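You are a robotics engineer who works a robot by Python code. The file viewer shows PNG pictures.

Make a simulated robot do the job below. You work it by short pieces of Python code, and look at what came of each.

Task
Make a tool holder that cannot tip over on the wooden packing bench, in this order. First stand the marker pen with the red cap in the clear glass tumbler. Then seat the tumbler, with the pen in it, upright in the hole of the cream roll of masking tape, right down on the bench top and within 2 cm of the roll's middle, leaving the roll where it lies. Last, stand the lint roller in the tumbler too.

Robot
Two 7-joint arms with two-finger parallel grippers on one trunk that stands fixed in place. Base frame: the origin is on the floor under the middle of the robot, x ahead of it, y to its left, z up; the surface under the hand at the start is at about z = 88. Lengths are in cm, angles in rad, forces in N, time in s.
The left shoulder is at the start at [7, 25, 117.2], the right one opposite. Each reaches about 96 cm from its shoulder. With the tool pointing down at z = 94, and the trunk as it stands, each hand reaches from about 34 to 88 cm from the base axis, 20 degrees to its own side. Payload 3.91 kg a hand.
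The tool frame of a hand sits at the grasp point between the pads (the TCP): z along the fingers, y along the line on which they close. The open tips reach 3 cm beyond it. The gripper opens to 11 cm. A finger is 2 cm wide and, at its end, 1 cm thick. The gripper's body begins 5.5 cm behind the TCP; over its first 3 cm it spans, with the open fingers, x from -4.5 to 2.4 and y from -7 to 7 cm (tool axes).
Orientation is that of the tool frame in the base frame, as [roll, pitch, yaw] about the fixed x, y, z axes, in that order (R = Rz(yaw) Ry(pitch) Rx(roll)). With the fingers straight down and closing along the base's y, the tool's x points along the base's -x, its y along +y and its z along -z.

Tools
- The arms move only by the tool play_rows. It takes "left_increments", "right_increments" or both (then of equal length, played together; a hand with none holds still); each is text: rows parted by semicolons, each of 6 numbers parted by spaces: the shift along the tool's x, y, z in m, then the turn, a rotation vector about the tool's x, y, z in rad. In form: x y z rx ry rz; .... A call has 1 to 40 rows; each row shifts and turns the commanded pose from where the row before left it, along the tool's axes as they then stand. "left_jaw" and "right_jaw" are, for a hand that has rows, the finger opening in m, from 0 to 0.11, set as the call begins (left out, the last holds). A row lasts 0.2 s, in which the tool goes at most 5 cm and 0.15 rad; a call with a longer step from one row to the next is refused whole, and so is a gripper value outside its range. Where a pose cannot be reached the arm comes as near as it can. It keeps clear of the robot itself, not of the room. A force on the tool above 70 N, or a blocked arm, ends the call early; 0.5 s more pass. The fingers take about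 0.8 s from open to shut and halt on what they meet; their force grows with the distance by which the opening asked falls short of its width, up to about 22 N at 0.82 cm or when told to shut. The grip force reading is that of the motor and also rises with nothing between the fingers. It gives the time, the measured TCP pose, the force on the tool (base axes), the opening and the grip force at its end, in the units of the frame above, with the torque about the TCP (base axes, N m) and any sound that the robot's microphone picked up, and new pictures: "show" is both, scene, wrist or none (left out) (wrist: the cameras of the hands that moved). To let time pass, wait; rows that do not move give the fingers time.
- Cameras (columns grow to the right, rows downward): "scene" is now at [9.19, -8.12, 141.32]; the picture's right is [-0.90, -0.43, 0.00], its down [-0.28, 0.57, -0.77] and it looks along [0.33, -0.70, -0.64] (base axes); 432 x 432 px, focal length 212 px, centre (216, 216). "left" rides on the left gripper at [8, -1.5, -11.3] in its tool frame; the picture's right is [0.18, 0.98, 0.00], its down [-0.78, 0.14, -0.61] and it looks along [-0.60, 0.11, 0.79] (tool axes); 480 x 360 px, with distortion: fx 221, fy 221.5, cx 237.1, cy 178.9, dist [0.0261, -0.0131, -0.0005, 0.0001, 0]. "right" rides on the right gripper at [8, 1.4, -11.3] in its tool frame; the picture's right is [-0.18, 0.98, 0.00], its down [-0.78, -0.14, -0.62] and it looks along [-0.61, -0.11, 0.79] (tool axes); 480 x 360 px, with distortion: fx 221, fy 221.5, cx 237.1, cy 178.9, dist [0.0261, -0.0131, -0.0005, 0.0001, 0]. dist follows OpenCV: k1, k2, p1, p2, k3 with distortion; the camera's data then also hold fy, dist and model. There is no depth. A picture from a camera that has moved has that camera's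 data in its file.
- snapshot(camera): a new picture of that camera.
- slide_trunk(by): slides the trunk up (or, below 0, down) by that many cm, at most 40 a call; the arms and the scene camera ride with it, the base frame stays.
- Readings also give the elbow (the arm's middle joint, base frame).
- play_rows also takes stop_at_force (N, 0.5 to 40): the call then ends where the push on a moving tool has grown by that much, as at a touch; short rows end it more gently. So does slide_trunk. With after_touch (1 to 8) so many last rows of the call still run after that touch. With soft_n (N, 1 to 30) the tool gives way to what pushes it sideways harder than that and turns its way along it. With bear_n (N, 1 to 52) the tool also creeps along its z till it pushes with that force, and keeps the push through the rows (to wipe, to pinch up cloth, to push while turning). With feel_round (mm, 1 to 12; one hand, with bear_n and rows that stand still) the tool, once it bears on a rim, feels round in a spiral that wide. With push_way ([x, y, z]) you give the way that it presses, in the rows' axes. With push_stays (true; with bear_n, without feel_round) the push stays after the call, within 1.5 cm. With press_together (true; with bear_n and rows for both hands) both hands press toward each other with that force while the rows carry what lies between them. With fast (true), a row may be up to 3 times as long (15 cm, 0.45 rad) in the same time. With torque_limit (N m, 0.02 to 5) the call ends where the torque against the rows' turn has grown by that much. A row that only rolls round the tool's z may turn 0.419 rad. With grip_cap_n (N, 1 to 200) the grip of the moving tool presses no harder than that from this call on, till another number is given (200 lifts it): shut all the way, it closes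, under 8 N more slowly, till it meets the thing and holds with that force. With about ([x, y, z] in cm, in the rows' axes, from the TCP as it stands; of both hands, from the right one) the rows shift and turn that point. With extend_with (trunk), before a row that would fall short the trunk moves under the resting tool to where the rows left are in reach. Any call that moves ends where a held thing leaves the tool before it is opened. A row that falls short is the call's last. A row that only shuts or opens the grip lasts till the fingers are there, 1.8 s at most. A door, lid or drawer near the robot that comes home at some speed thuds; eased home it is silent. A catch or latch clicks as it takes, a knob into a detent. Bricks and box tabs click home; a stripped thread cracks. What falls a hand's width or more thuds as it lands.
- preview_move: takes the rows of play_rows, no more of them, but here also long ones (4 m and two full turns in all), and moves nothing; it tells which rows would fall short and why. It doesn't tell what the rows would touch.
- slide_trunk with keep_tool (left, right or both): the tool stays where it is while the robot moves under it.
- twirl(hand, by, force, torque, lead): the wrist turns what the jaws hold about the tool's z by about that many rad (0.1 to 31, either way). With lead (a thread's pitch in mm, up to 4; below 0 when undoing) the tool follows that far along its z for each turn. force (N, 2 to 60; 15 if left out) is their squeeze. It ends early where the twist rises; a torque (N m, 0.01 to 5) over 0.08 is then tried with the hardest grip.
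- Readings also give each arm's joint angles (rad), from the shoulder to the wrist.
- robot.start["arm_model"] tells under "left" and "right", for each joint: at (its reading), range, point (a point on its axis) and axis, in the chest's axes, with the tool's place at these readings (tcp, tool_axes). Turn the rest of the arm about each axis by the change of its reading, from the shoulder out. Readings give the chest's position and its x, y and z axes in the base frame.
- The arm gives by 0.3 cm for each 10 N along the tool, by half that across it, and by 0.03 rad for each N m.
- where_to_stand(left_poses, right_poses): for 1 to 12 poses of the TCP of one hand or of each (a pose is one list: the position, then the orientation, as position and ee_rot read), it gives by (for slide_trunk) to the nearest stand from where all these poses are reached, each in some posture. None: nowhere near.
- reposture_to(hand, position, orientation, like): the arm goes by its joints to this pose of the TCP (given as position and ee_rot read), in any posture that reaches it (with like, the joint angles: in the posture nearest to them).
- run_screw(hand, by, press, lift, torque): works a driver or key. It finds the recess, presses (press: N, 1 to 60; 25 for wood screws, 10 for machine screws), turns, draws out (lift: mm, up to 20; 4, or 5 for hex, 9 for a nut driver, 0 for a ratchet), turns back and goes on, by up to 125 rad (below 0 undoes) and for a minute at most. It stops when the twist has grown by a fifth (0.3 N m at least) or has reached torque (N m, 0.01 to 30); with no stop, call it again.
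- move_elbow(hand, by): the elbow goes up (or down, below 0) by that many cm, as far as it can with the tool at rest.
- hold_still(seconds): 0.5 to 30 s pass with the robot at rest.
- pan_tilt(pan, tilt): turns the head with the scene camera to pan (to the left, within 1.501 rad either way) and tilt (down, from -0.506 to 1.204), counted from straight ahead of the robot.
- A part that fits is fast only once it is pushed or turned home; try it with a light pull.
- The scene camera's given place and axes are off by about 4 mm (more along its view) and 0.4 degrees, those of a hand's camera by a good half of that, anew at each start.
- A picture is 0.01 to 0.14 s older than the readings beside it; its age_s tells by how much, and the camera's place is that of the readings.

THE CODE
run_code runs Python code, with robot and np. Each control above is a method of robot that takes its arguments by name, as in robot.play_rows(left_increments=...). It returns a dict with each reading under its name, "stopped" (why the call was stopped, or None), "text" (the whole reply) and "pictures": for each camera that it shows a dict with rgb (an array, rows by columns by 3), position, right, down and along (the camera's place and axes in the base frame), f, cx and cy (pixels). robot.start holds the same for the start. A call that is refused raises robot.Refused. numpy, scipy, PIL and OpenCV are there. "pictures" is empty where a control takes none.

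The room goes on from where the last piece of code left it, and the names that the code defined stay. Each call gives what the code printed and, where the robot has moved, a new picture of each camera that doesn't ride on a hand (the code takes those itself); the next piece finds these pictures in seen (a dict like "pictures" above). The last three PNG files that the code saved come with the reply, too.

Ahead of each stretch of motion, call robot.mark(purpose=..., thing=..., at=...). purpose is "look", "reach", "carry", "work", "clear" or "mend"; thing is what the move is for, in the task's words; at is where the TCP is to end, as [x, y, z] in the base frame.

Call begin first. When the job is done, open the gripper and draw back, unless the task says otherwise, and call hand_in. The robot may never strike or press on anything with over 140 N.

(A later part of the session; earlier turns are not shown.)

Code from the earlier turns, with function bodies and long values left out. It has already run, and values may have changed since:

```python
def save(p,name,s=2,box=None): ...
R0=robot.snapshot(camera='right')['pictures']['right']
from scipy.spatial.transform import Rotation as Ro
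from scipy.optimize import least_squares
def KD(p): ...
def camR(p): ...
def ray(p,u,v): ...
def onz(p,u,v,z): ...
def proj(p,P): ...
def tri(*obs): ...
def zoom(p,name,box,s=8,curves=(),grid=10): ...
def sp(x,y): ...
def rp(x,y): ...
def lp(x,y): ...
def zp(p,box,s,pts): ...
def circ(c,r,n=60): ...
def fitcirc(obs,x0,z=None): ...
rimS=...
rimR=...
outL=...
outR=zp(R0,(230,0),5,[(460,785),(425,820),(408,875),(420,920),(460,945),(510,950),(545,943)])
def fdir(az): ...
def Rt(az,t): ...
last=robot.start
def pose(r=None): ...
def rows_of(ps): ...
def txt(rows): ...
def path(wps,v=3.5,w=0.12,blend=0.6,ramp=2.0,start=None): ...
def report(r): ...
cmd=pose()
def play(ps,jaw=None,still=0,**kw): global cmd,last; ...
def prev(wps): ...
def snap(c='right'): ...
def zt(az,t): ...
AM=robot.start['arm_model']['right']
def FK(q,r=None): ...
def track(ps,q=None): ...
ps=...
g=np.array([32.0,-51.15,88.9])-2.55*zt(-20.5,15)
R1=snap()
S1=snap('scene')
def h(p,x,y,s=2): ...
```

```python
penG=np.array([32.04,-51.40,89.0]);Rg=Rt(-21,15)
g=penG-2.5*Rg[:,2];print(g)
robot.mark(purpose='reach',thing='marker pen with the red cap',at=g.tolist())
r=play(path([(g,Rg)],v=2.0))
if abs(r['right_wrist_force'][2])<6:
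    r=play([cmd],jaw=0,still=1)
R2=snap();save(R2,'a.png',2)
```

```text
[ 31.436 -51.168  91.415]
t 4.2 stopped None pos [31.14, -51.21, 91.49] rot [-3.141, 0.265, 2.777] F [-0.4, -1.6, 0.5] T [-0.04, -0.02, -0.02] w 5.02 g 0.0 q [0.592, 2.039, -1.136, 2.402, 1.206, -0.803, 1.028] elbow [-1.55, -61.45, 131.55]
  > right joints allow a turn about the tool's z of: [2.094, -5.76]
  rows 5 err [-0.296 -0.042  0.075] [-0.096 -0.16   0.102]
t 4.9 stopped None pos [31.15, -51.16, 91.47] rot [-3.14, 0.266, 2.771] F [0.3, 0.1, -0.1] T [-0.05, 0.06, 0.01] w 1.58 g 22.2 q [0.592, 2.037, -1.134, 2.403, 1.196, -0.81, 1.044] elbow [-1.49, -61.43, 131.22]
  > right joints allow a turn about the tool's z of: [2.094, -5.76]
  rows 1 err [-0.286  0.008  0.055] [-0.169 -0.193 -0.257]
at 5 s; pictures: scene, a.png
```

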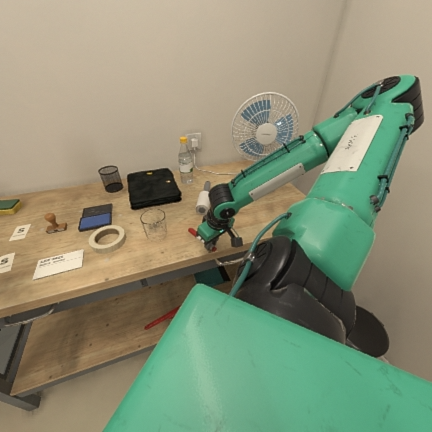

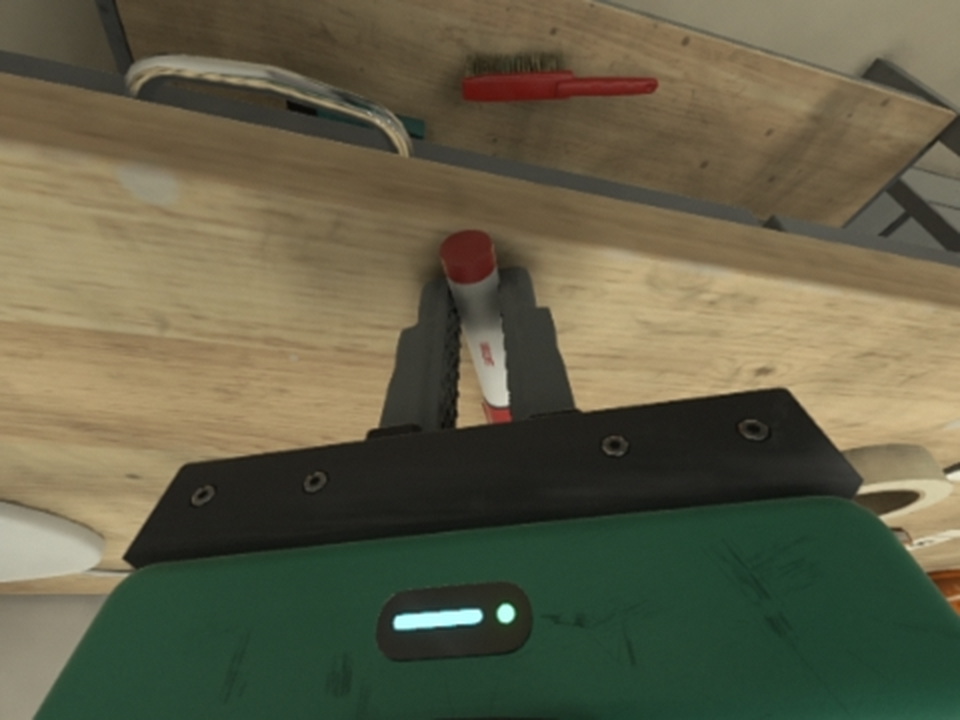

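```python
p,R=pose()
tipT=R.T@(np.array([42.7,-55.45,89.05])-p);rearT=R.T@(np.array([29.8,-50.52,89.0])-p);tipT[1]=0;rearT[1]=0
print(tipT,rearT)
TC=np.array([51.4,-47.85,0]);A1=-12
Rp=Rt(A1,-49);ld=-fdir(A1);yd=Rp[:,1]
def at(pt,ptT,R): return (np.array(pt,float)-R@ptT,R)
fin=at(TC-1.6*ld-0.7*yd+[0,0,89.3],tipT,Rp)
wps=[(p+[0.5,0,4],R),at([45.5,-52.8,99.5],tipT,Rt(-17,-18)),at(TC+1.2*ld-0.5*yd+[0,0,99.8],tipT,Rp)]
ps=path(wps,v=[2.5,3.5,3.5])
for a,b in ps:
    tp=a+b@tipT;print(a,tp,round(np.linalg.norm((tp-TC)[:2]),1))
t_=robot.preview_move(right_increments=txt(rows_of(ps+[fin])))['text'];print(t_)
if 'every row' in t_:
    robot.mark(purpose='carry',thing='marker pen with the red cap',at=fin[0].tolist())
    r=play(ps)
    R3=snap();S3=snap('scene');save(R3,'a.png',2);zoom(S3,'b.png',(110,150,210,250),9)
```

```text
[-11.25    0.      5.573] [2.087 0.    1.991]
[ 31.15 -51.16  91.47] [ 42.63 -55.63  89.05] 11.7
[ 31.193 -51.16   91.805] [ 42.672 -55.63   89.383] 11.7
[ 31.464 -51.152  93.76 ] [ 42.936 -55.613  91.286] 11.5
[ 32.007 -51.085  96.094] [ 43.399 -55.453  93.132] 11.0
[ 32.898 -50.926  98.494] [ 44.027 -55.055  94.406] 10.3
[ 33.888 -50.741 100.914] [ 44.585 -54.553  95.56 ] 9.6
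[ 34.883 -50.555 103.334] [ 45.012 -54.01   96.769] 8.9
[ 35.894 -50.364 105.729] [ 45.328 -53.428  98.033] 8.2
[ 37.123 -50.095 107.772] [ 45.742 -52.749  99.038] 7.5
[ 38.888 -49.637 108.951] [ 46.579 -51.887  99.286] 6.3
[ 40.904 -49.091 109.726] [ 47.565 -50.941  99.245] 4.9
[ 42.942 -48.537 110.466] [ 48.485 -49.986  99.295] 3.6
[ 44.979 -47.983 111.207] [ 49.333 -49.034  99.478] 2.4
[ 46.719 -47.511 111.838] [ 50.01  -48.227  99.744] 1.4
[ 47.017 -47.43  111.947] [ 50.122 -48.09   99.8  ] 1.3
every row is in reach
t 8.4 stopped None pos [47.24, -47.5, 112.06] rot [-3.134, -0.857, 2.931] F [0.7, 1.0, 0.0] T [-0.01, 0.0, 0.01] w 1.56 g 21.7 q [-0.702, 2.299, 0.358, 1.471, 2.498, -2.011, 0.387] elbow [26.11, -54.6, 136.65]
  > right joints allow a turn about the tool's z of: [2.793, -3.316]
  rows 14 err [ 0.223 -0.07   0.113] [-0.257  0.16   0.263]
at 8 s; pictures: scene, a.png, b.png
```

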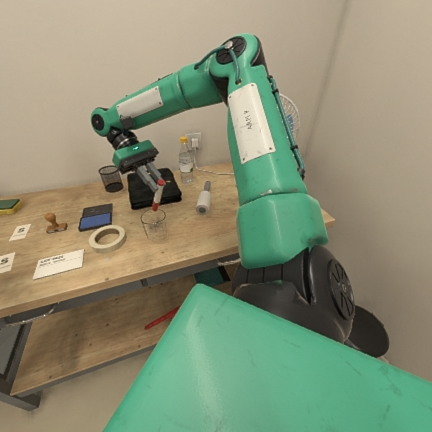

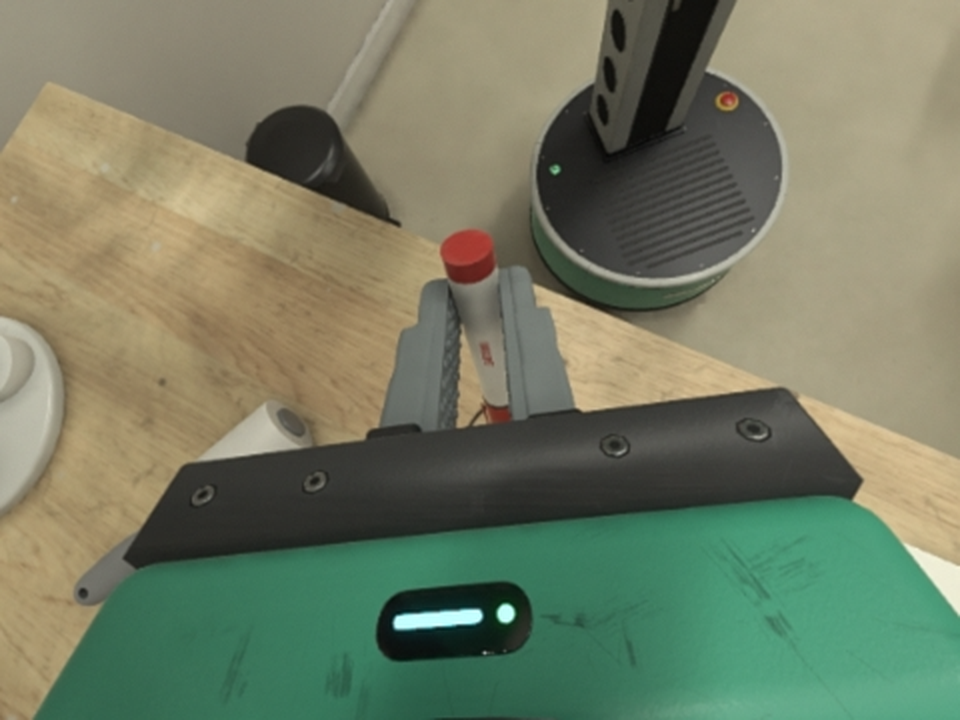

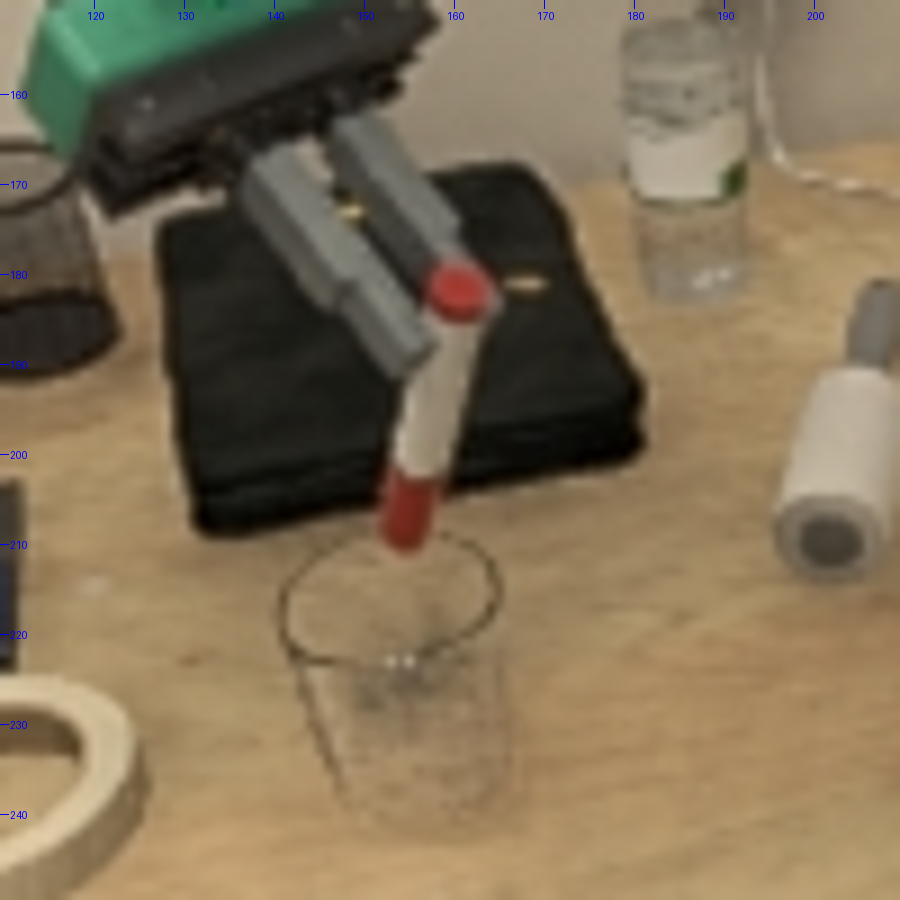

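```python
p,R=pose()
def line(a,b,n=20): return np.linspace(a,b,n)
cur=[circ(TC+[0,0,96.9],3.96),circ(TC+[0,0,88.15],3.47),line(p+R@tipT,p+R@rearT)]
zoom(S3,'b.png',(110,150,210,250),9,cur)
zoom(R3,'a.png',(200,110,300,230),8,cur)
print(tri((R0,85+168/8-.5,55+755/8-.5),h(R3,83,593)),tri((R0,85+833/8-.5,55+288/8-.5),h(R3,291,421)),tri(rp(201,94),h(R3,162,381)))
```

```text
(array([ 50.391, -85.185,  91.43 ]), [0.0, 0.0]) (array([ 42.671, -65.536,  90.63 ]), [0.01, 0.01]) (array([ 34.165, -78.348,  87.998]), [0.01, 0.01])
at 8 s; pictures: b.png, a.png
```

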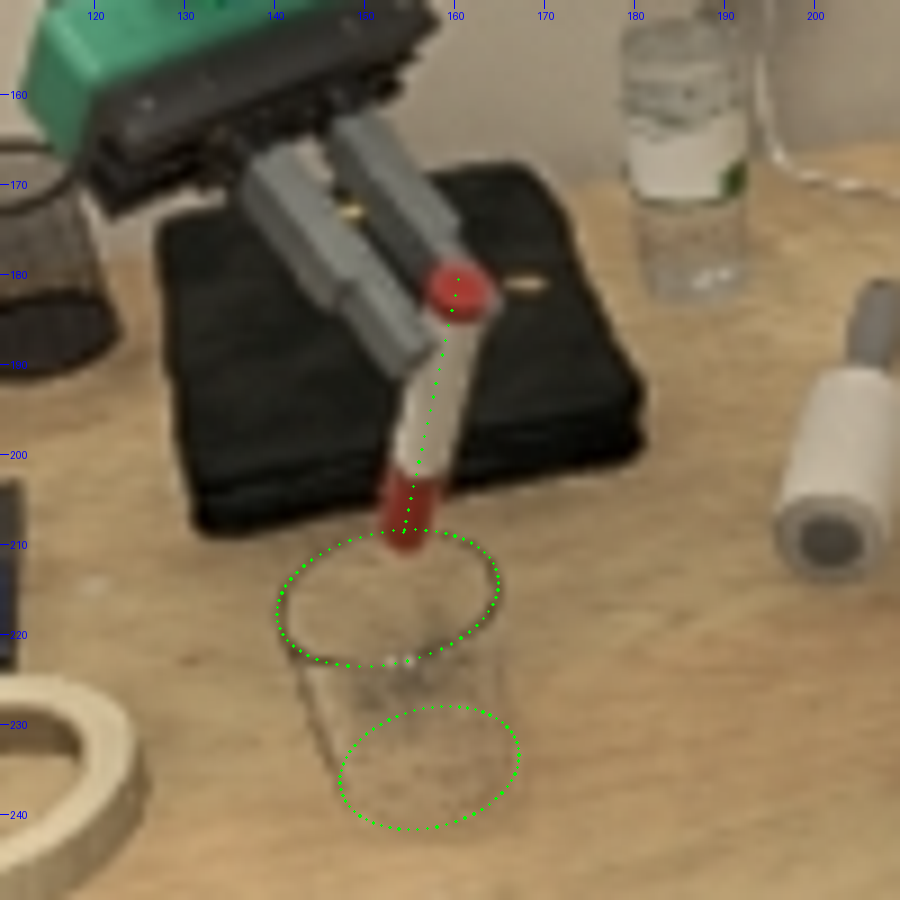

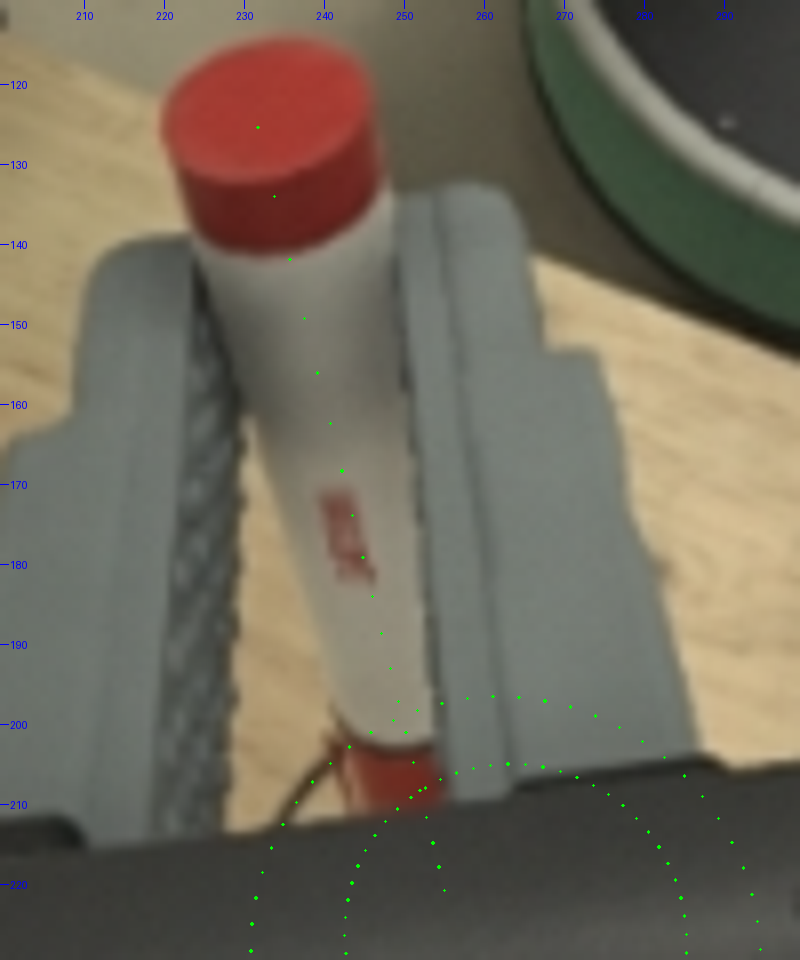

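```python
r=play(path([at(TC-1.5*ld-0.7*yd+[0,0,90.5],tipT,Rp)],v=2.2))
r=play(path([at(TC-1.6*ld-0.7*yd+[0,0,88.5],tipT,Rp)],v=0.25,ramp=0),stop_at_force=1.5)
p,R=pose();print('tip',p+R@tipT)
R4=snap();S4=snap('scene')
cur=[circ(TC+[0,0,96.9],3.96),circ(TC+[0,0,88.15],3.47),line(p+R@tipT,p+R@rearT)]
zoom(S4,'b.png',(110,170,200,255),10,cur)
zoom(R4,'a.png',(200,110,300,230),8,cur)
```

```text
t 10.1 stopped None pos [49.72, -48.26, 102.47] rot [3.139, -0.854, 2.93] F [0.9, -0.6, 0.7] T [-0.01, -0.02, -0.01] w 1.56 g 22.1 q [-0.93, 2.321, 0.387, 1.379, 2.463, -1.869, 0.311] elbow [30.65, -53.56, 132.39]
  > right joints allow a turn about the tool's z of: [2.793, -3.316]
  rows 7 err [ 0.104 -0.073 -0.177] [ 0.081 -0.088 -0.235]
t 12.0 stopped stopped in row 7 (right hand): the force on the tool changed by as much as was asked; the commanded pose now lies on the row's line, as far along as the tool got pos [49.63, -48.05, 101.13] rot [3.139, -0.854, 2.93] F [-0.1, 0.1, 1.2] T [0.01, 0.03, -0.02] w 1.56 g 21.4 q [-0.951, 2.321, 0.389, 1.381, 2.459, -1.848, 0.311] elbow [30.73, -53.53, 131.93]
  > right joints allow a turn about the tool's z of: [2.793, -3.316]
  > stopped in row 7 (right hand): the force on the tool changed by as much as was asked; the commanded pose now lies on the row's line, as far along as the tool got
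  rows 8 err [-0.084  0.157  0.483] [ 0.081 -0.088 -0.235]
tip [ 52.751 -48.706  88.987]
at 12 s; pictures: scene, b.png, a.png
```

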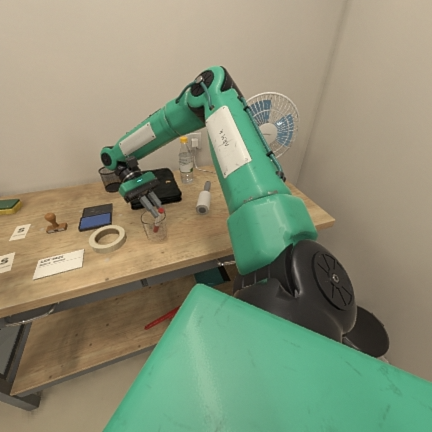

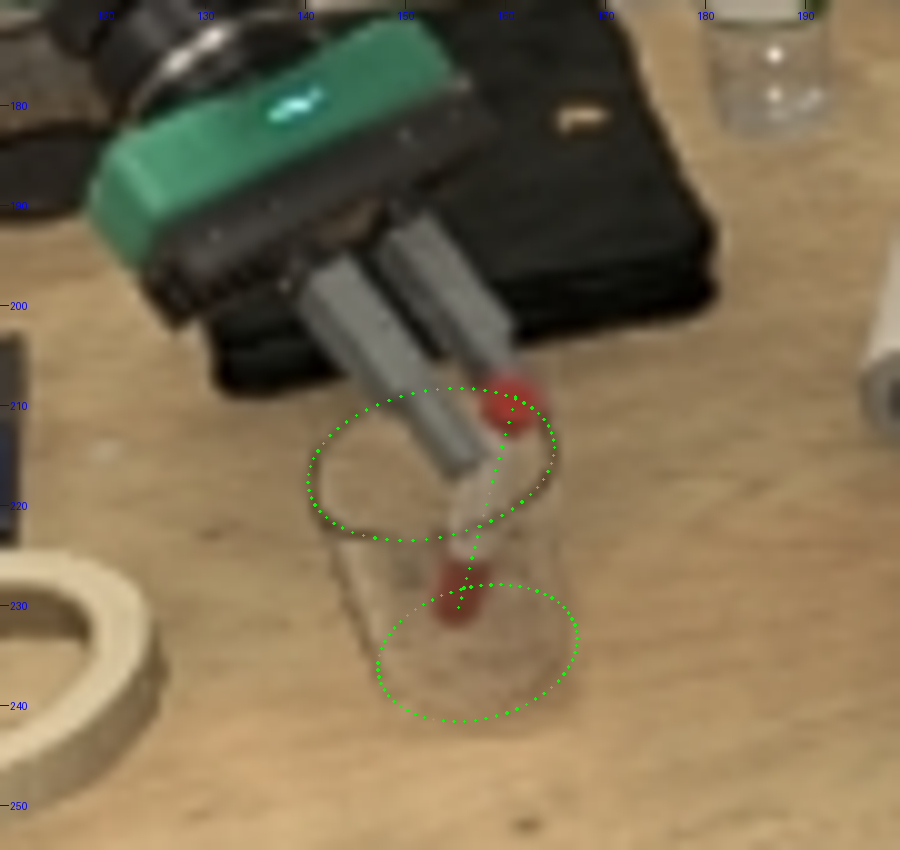

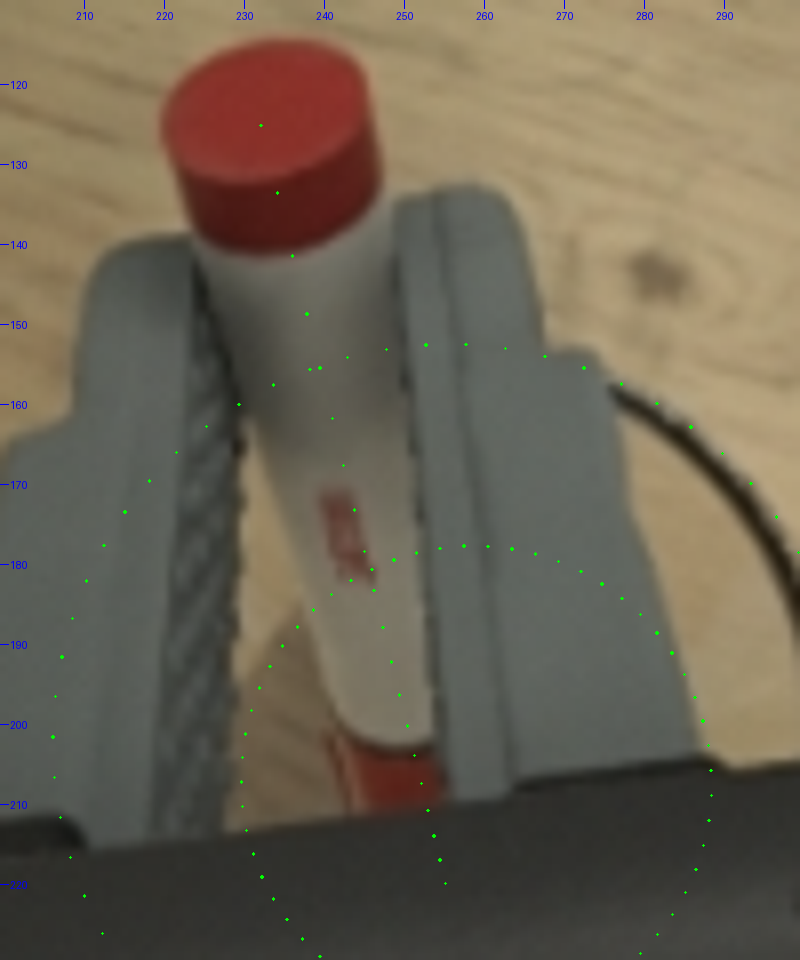

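```python
p,R=pose()
robot.mark(purpose='clear',thing='marker pen with the red cap',at=p.tolist())
r=play([pose()],jaw=11,still=1)
R5=snap();S5=snap('scene')
cur=[circ(TC+[0,0,96.9],3.96),circ(TC+[0,0,88.15],3.47),line(p+R@tipT,p+R@rearT)]
zoom(S5,'b.png',(110,170,200,255),10,cur)
zoom(R5,'a.png',(170,90,330,230),6,cur)
```

```text
t 12.9 stopped None pos [49.66, -48.09, 101.16] rot [3.135, -0.857, 2.934] F [1.0, 0.5, -0.3] T [-0.02, -0.01, -0.03] w 11.0 g 0.1 q [-0.953, 2.321, 0.391, 1.377, 2.461, -1.852, 0.307] elbow [30.85, -53.58, 131.79]
  > right joints allow a turn about the tool's z of: [2.793, -3.316]
  rows 1 err [ 0.03 -0.04  0.03] [0.183 0.137 0.056]
at 13 s; pictures: scene, b.png, a.png
```

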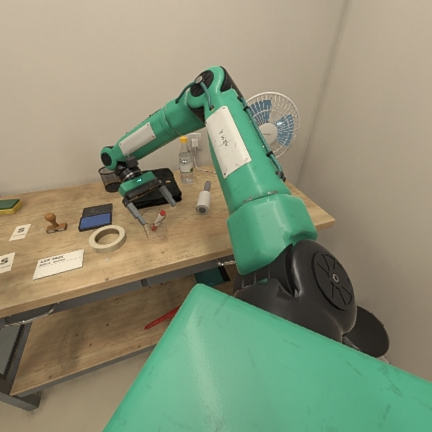

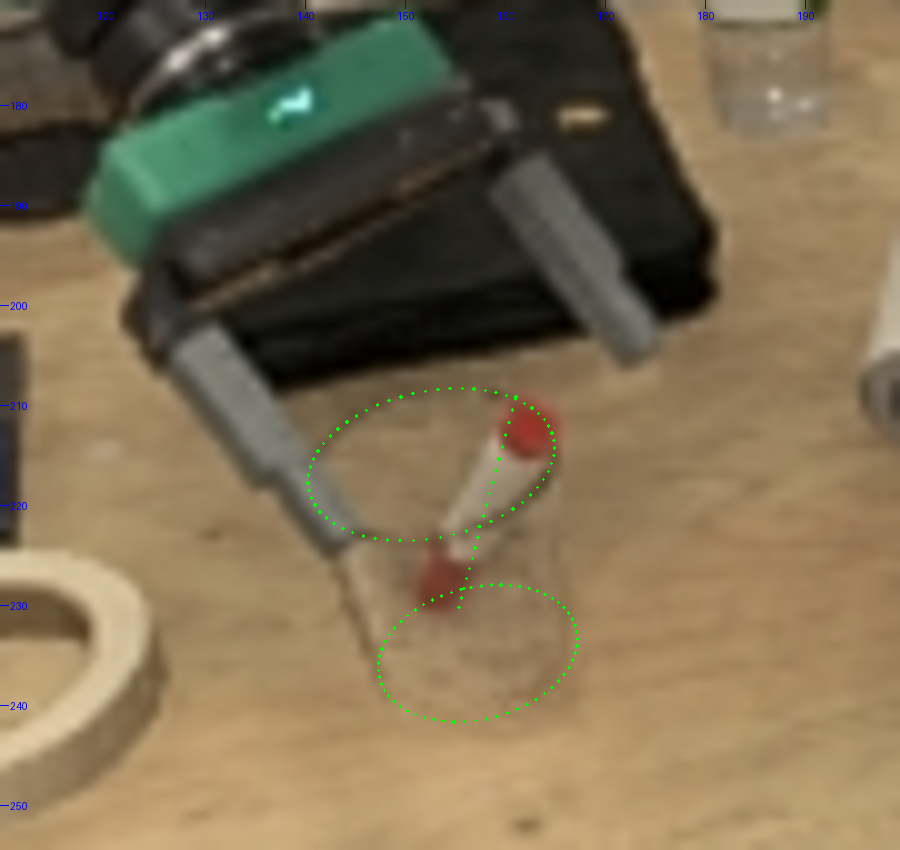

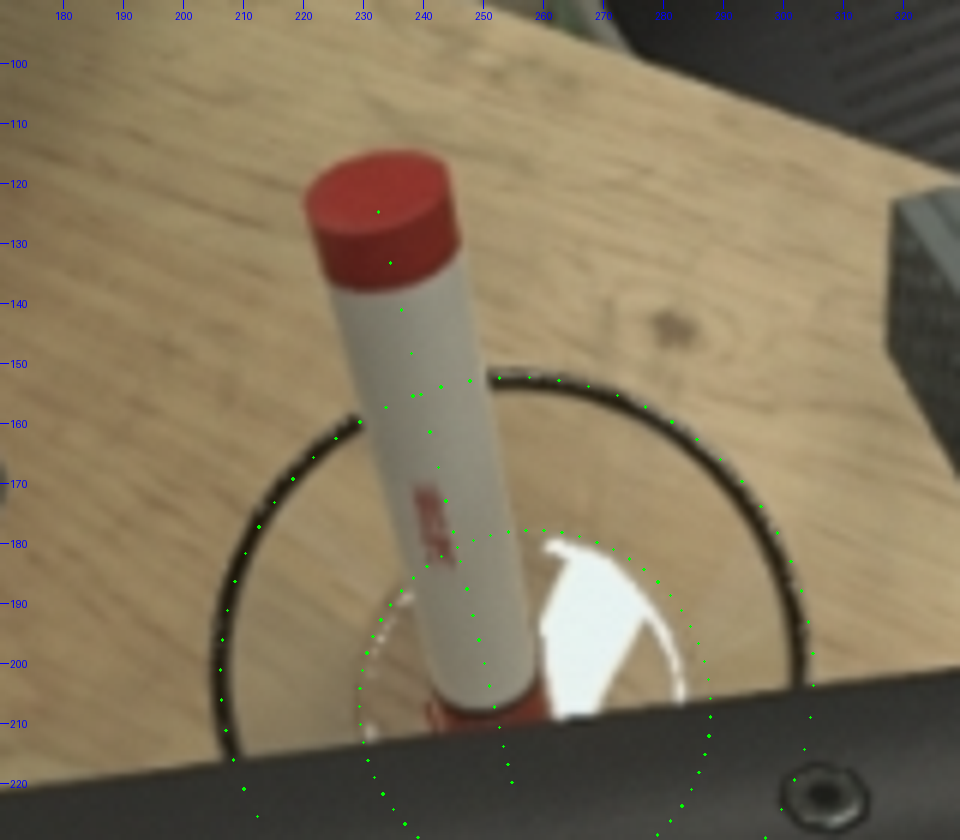

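```python
rim5=zp(R5,(170,90),6,[(232,755),(219,670),(232,570),(280,480),(355,423),(495,380),(560,384),(650,413),(730,476),(785,570),(799,670)])
x,s=fitcirc(rim5+rimR,[51,-48,4,97]);print(x,s)
print(fitcirc(rim5+rimR+rimS,[51,-48,4,97]),fitcirc(rim5,[51,-48,4,97],96.9))
x=fitcirc(rim5,[51,-48,4,97],96.9)[0];TC=np.array([x[0],x[1],0])
gp=TC+[0,0,96.7];Rg=Rt(-12,0)
ps=path([(TC+[-0.3,0,99.8],Rt(-12,-18)),(gp,Rg)],v=[2,1.5])
t_=robot.preview_move(right_increments=txt(rows_of(ps)))['text'];print(t_)
robot.mark(purpose='reach',thing='clear glass tumbler',at=gp.tolist())
r=play(ps)
R6=snap();S6=snap('scene')
cur=[circ(TC+[0,0,96.9],3.92),circ(TC+[0,0,88.15],3.47)]
zoom(S6,'b.png',(110,170,200,255),10,cur)
zoom(R6,'a.png',(130,40,380,240),4,cur)
```

```text
[ 51.35  -47.902   3.924  96.992] 0.060139101772719125
(array([ 51.383, -47.878,   3.953,  96.874]), np.float64(0.07058247432062718)) (array([ 51.302, -47.927,   3.903]), np.float64(0.03331839111821705))
every row is in reach
t 15.3 stopped None pos [51.38, -47.93, 96.81] rot [-3.141, 0.002, 2.932] F [0.0, -0.4, 0.9] T [-0.01, 0.01, 0.0] w 11.0 g 0.0 q [-0.609, 2.073, 0.274, 1.857, 1.881, -1.098, 0.646] elbow [19.92, -60.01, 132.35]
  > right joints allow a turn about the tool's z of: [2.793, -3.665]
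  rows 10 err [ 0.078 -0.003  0.11 ] [-0.057 -0.105 -0.009]
at 15 s; pictures: scene, b.png, a.png
```

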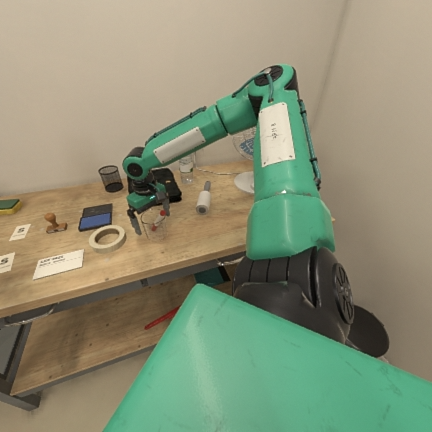

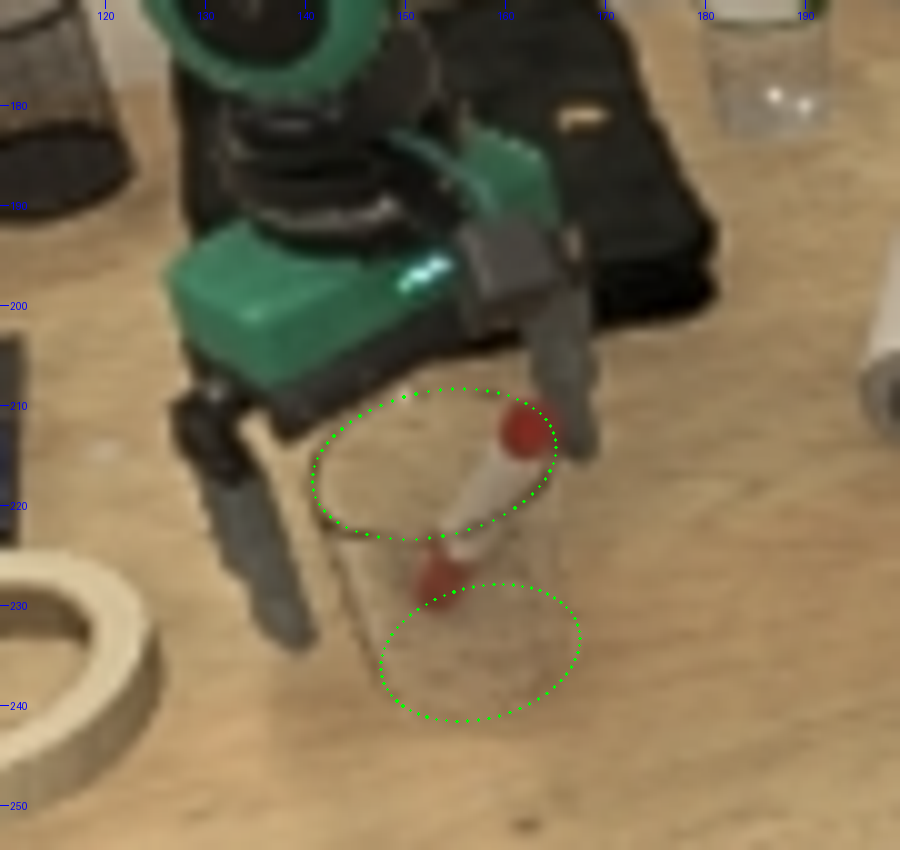

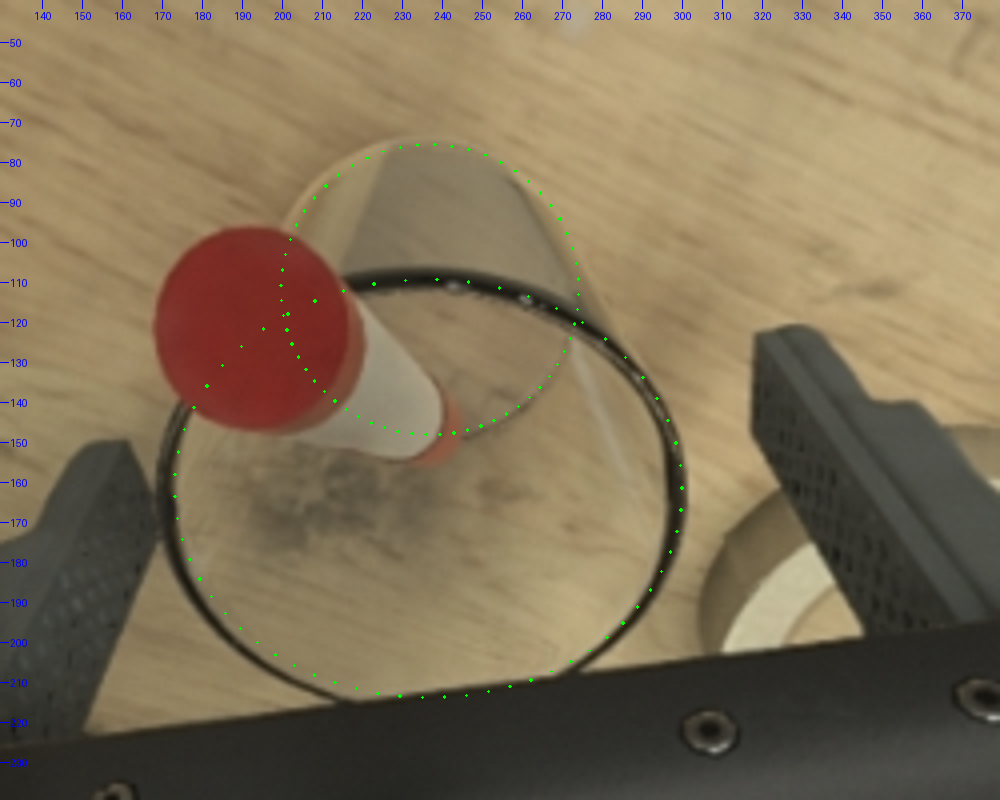

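```python
out6=zp(R6,(130,40),4,[(722,650),(735,615),(770,575),(812,543)])
out1=zp(R1,(310,120),6,[(562,513),(620,500),(700,494),(770,505),(795,535),(775,575),(720,610),(665,637)])
print(fitcirc(out6+out1+outR,[64,-39,5.6,90.5]));x,s=fitcirc(out6+out1+outR+outL,[64,-39,5.6,90.5]);print(x,s)
RC=np.array([x[0],x[1],0])
r=play([pose()],jaw=0,still=1,grip_cap_n=16)
R7=snap()
if 7.2<r['right_width']<8.4:
    p,R=pose()
    robot.mark(purpose='carry',thing='clear glass tumbler with the pen',at=(RC+[0,0,96.8]).tolist())
    ps=path([(p+[0.2,0.1,4.6],R),(RC+[0,0,100.6],Rt(0,0))],v=[1.6,2.4],blend=0.6)
    for a,b in ps: print(a,round(np.linalg.norm((a-RC)[:2]),1))
    r=play(ps)
R8=snap();S8=snap('scene');L8=snap('left')
p,R=pose()
cur=[circ(RC+[0,0,90.55],3.8),circ(RC+[0,0,90.55],5.65),circ(p-[0,0,8.65],3.5)]
zoom(R8,'a.png',(140,30,340,230),5,cur);zoom(L8,'b.png',(0,10,150,140),7,cur);zoom(S8,'c.png',(60,180,140,260),10,cur)
```

```text
(array([ 64.669, -38.718,   5.639,  90.691]), np.float64(0.08098229822862475))
[ 64.553 -38.843   5.63   90.777] 0.10194983728010212
t 17.1 stopped None pos [51.18, -47.87, 96.87] rot [-3.139, 0.001, 2.932] F [-1.6, 0.0, 2.3] T [-0.03, 0.06, 0.02] w 7.95 g 13.1 q [-0.609, 2.075, 0.276, 1.855, 1.883, -1.103, 0.644] elbow [20.07, -60.19, 132.35]
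  > right joints allow a turn about the tool's z of: [2.793, -3.665]
  rows 1 err [-0.2   0.06  0.06] [-0.1   0.08 -0.  ]
[ 51.18 -47.87  96.87] 16.1
[ 51.19  -47.865  97.093] 16.1
[ 51.246 -47.837  98.391] 16.1
[ 51.337 -47.787  99.89 ] 16.0
[ 51.815 -47.472 101.039] 15.4
[ 53.253 -46.5   101.321] 13.6
[ 55.111 -45.241 101.223] 11.4
[ 56.999 -43.962 101.099] 9.1
[ 58.888 -42.682 100.974] 6.8
[ 60.776 -41.402 100.849] 4.6
[ 62.664 -40.123 100.725] 2.3
[ 64.276 -39.03  100.618] 0.3
[ 64.553 -38.843 100.6  ] 0.0
t 19.6 stopped stopped in row 8 (right hand): the held thing left the tool; the commanded pose is now the measured one pos [58.81, -42.95, 100.94] rot [-3.136, -0.001, 3.054] F [-0.5, 0.2, -0.3] T [0.01, -0.03, -0.01] w 4.67 g 0.2 q [-0.764, 2.272, 0.464, 1.684, 2.046, -1.133, 0.517] elbow [26.53, -54.99, 135.17]
  > right joints allow a turn about the tool's z of: [2.618, -3.491]
  > stopped in row 8 (right hand): the held thing left the tool; the commanded pose is now the measured one
  rows 12 err [-5.743 -4.107  0.34 ] [-0.318  0.071 -5.019]
at 20 s; pictures: scene, a.png, b.png, c.png
```

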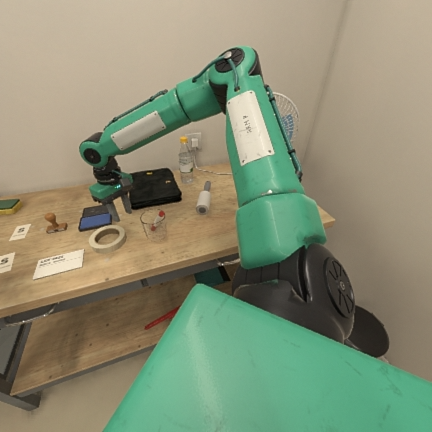

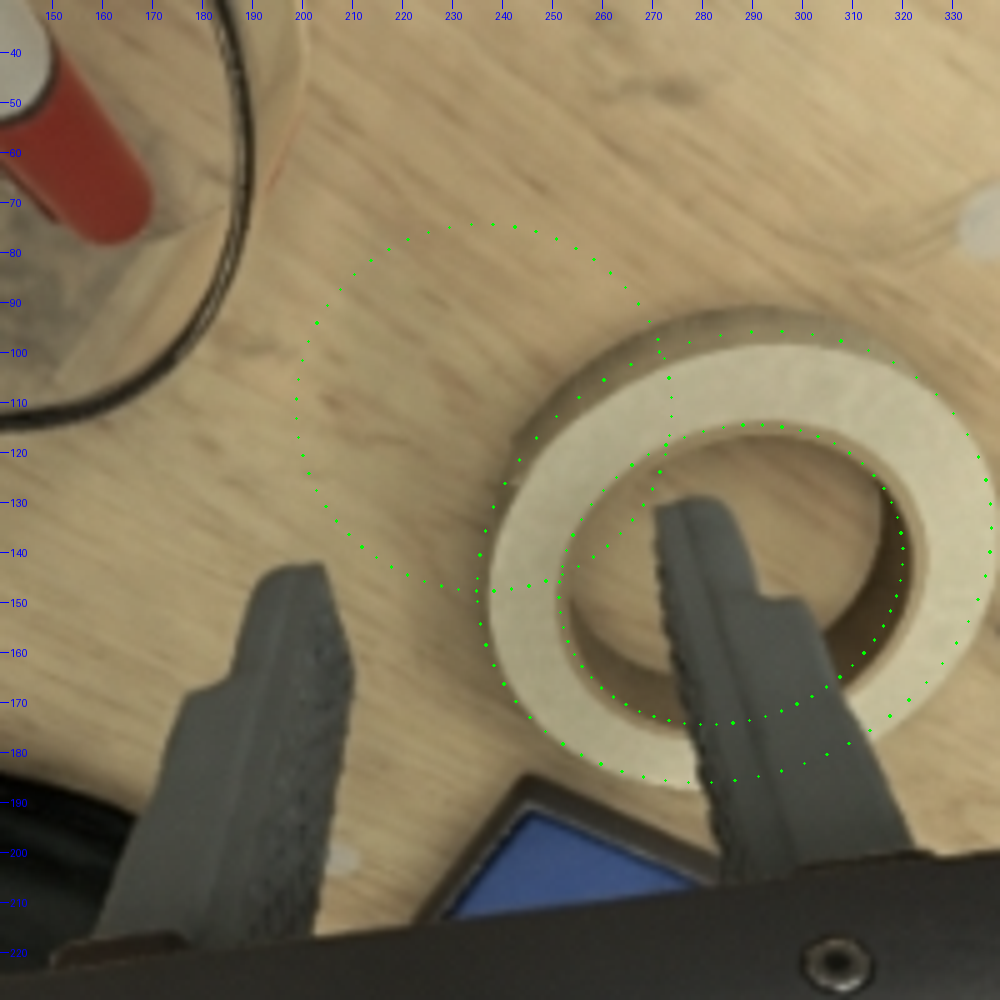

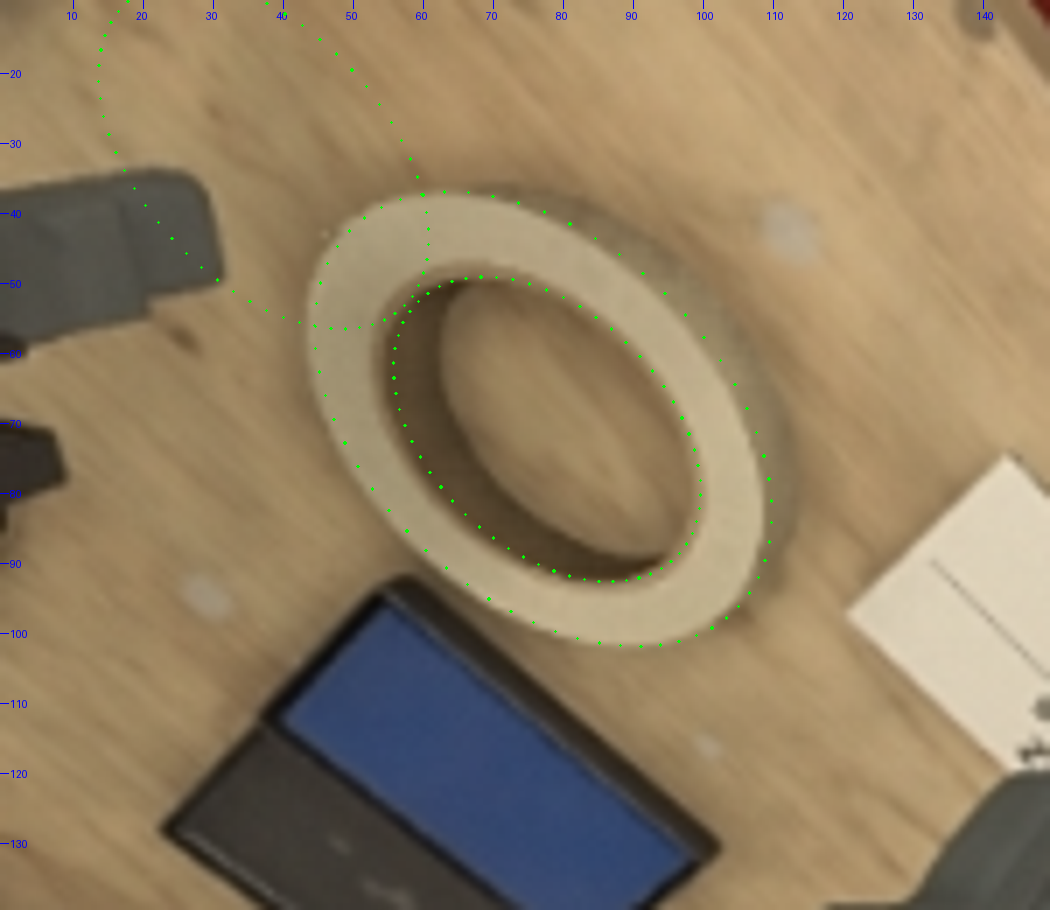

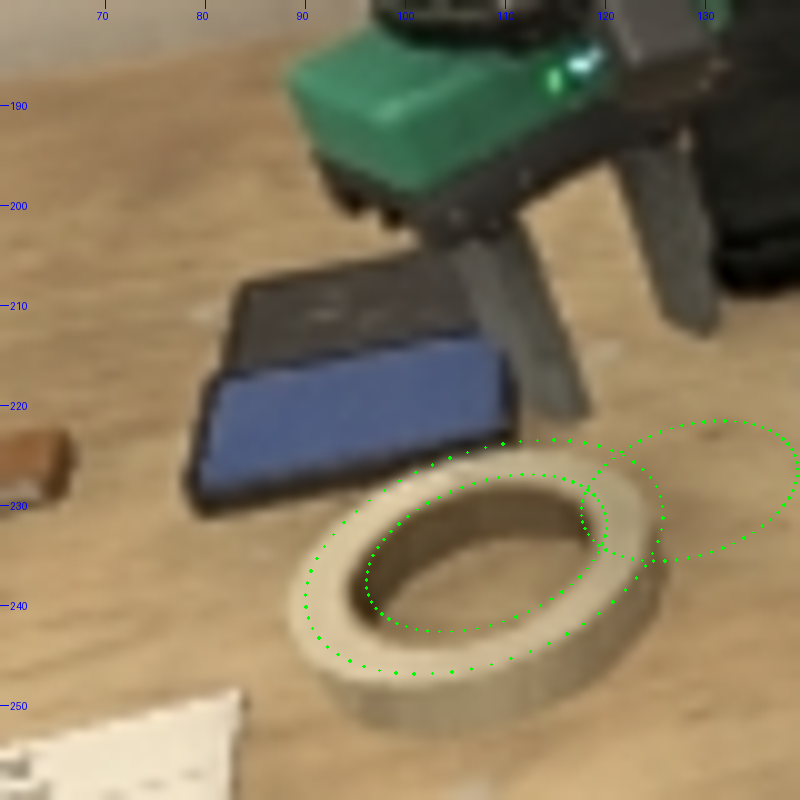

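```python
print(r['text'])
cur=[circ(TC+[0,0,96.9],3.92),circ(TC+[0,0,88.15],3.47)]
zoom(R7,'a.png',(130,40,380,240),4,cur)
R8=snap();S8=snap('scene')
zoom(R8,'b.png',(40,0,240,150),5,cur)
zoom(S8,'c.png',(110,170,200,255),10,cur)
```

```text
time: 19.6
left_position: [57.0, -9.32, 125.44]
left_ee_rot: [3.137, -0.002, -3.139]
left_wrist_force: [0.3, -0.4, 0.2]
left_ft_torque: [0.01, -0.01, 0.02]
left_width: 11.01
left_finger_force: 0.0
left_joint angles: [1.843, -0.021, -1.19, 1.185, 1.698, -2.014, 1.29]
left_elbow: [45.38, 22.52, 128.84]
right_position: [58.81, -42.95, 100.94]
right_ee_rot: [-3.136, -0.001, 3.054]
right_wrist_force: [-0.5, 0.2, -0.3]
right_ft_torque: [0.01, -0.03, -0.01]
right_width: 4.67
right_finger_force: 0.2
right_joint angles: [-0.764, 2.272, 0.464, 1.684, 2.046, -1.133, 0.517]
right_elbow: [26.53, -54.99, 135.17]
right joints allow a turn about the tool's z of: [2.618, -3.491]
trunk travel left (down, up): [-60.7, 33.3]
chest position: [0.45, -0.16, 117.22]
chest axes: [[1.0, 0.0001, -0.0042], [-0.0001, 1.0, 0.0018], [0.0042, -0.0018, 1.0]]
head pan, tilt: [-1.124, 0.686]
stopped in row 8 (right hand): the held thing left the tool; the commanded pose is now the measured one
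at 21 s; pictures: a.png, b.png, c.png
```

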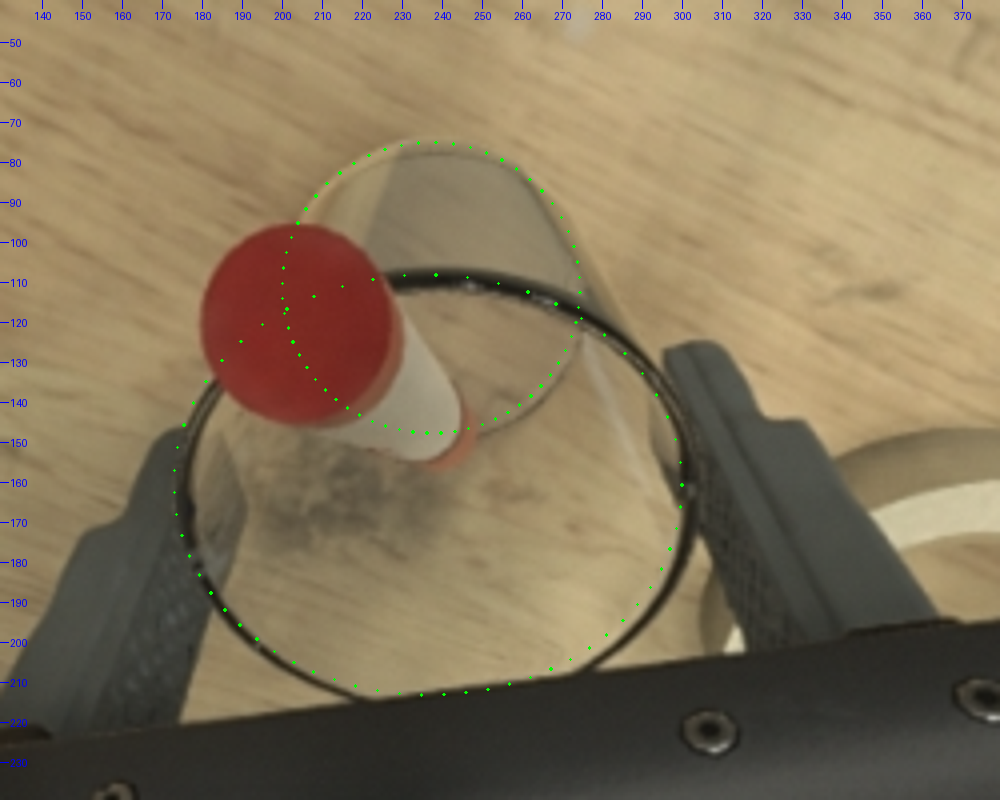

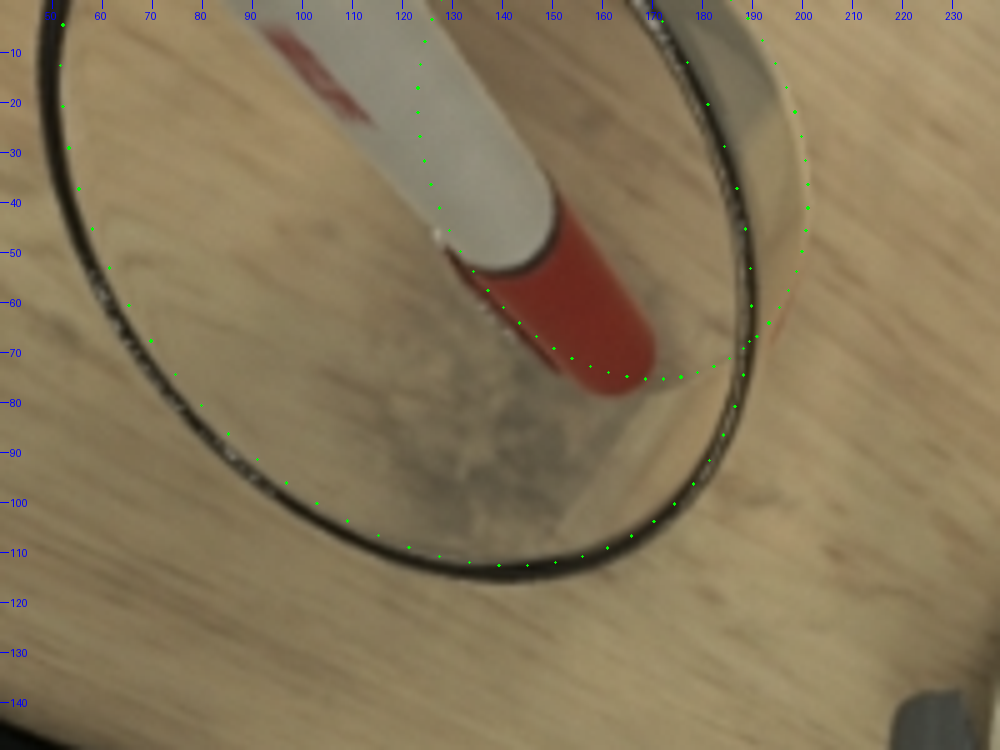

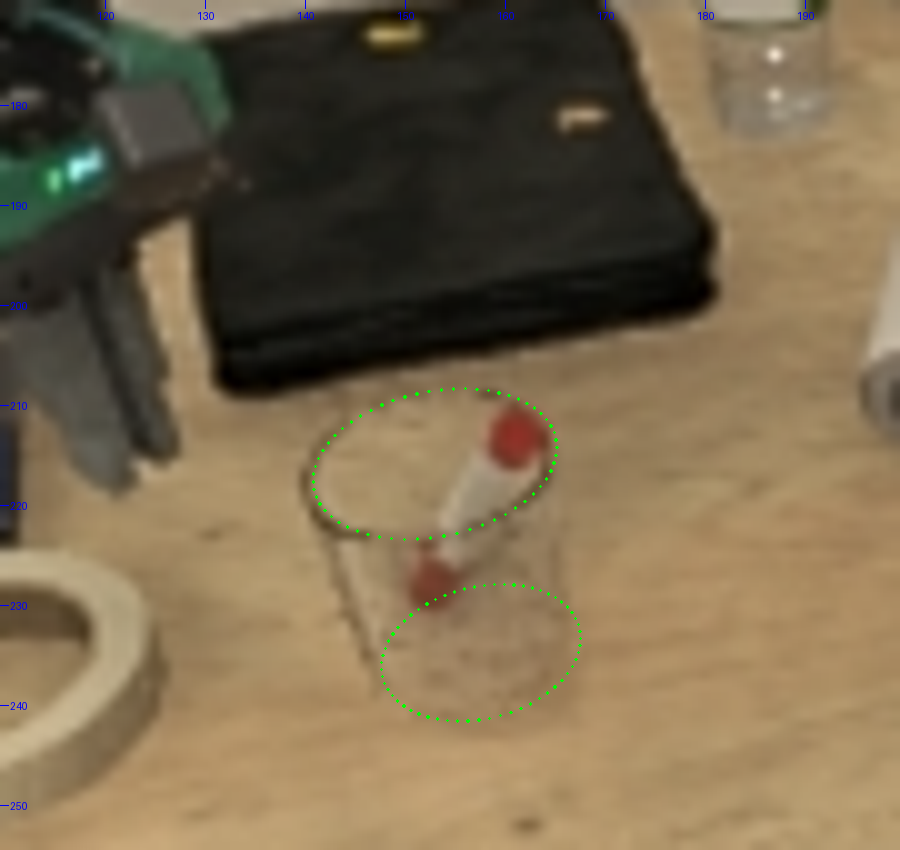

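```python
rim8=zp(R8,(40,0),5,[(56,10),(49,90),(65,200),(110,310),(190,420),(300,510),(400,558),(510,575),(610,555),(690,495),(735,400),(746,290),(730,180),(690,80),(650,15)])
print('rim',fitcirc(rim8,[51,-48,4,97],96.9),fitcirc(rim8,[51,-48,4,97],97.1))
out8=zp(R8,(140,30),5,[(489,600),(505,520),(560,440),(650,375),(780,344),(880,362),(955,420),(997,520),(975,630),(920,705),(690,790),(600,768),(520,700)])
in8=zp(R8,(140,30),5,[(563,600),(585,525),(660,462),(770,434),(850,455),(900,505),(912,560),(890,630),(850,675),(680,725),(620,706),(578,660)])
print('roll',fitcirc(out8+out6+out1+outR,[64,-39,5.6,90.5]),fitcirc(out8+out6+out1+outR+outL,[64,-39,5.6,90.5]))
for z in (90.55,90.75): print(z,fitcirc(out8,[64,-39,5.6,90.5],z),fitcirc(in8,[64,-39,3.8,90.5],z))
rim6=zp(R6,(130,40),4,[(186,405),(165,490),(180,580),(240,655),(340,702),(585,667),(650,595),(677,500),(655,405),(590,328),(500,287),(420,277),(350,283)])
print('rim 0,5,6',fitcirc(rim6+rim5+rimR,[51,-48,4,97]))
zoom(R8,'a.png',(190,110,300,230),8)
L8=snap('left');zoom(L8,'b.png',(0,10,150,140),7)
```

```text
rim (array([ 51.358, -48.084,   3.996]), np.float64(0.026879660962332002)) (array([ 51.354, -47.988,   3.944]), np.float64(0.026531704186120317))
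roll (array([ 64.717, -38.728,   5.622,  90.671]), np.float64(0.07177224731511107)) (array([ 64.595, -38.821,   5.614,  90.763]), np.float64(0.10482735389789))
90.55 (array([ 64.812, -38.733,   5.625]), np.float64(0.02500189641666013)) (array([ 64.684, -38.8  ,   3.813]), np.float64(0.05814619245163485))
90.75 (array([ 64.686, -38.752,   5.574]), np.float64(0.024772521220178232)) (array([ 64.559, -38.817,   3.778]), np.float64(0.057612741144737536))
rim 0,5,6 (array([ 51.297, -47.959,   3.929,  97.133]), np.float64(0.10093356736824899))
at 21 s; pictures: a.png, b.png
```

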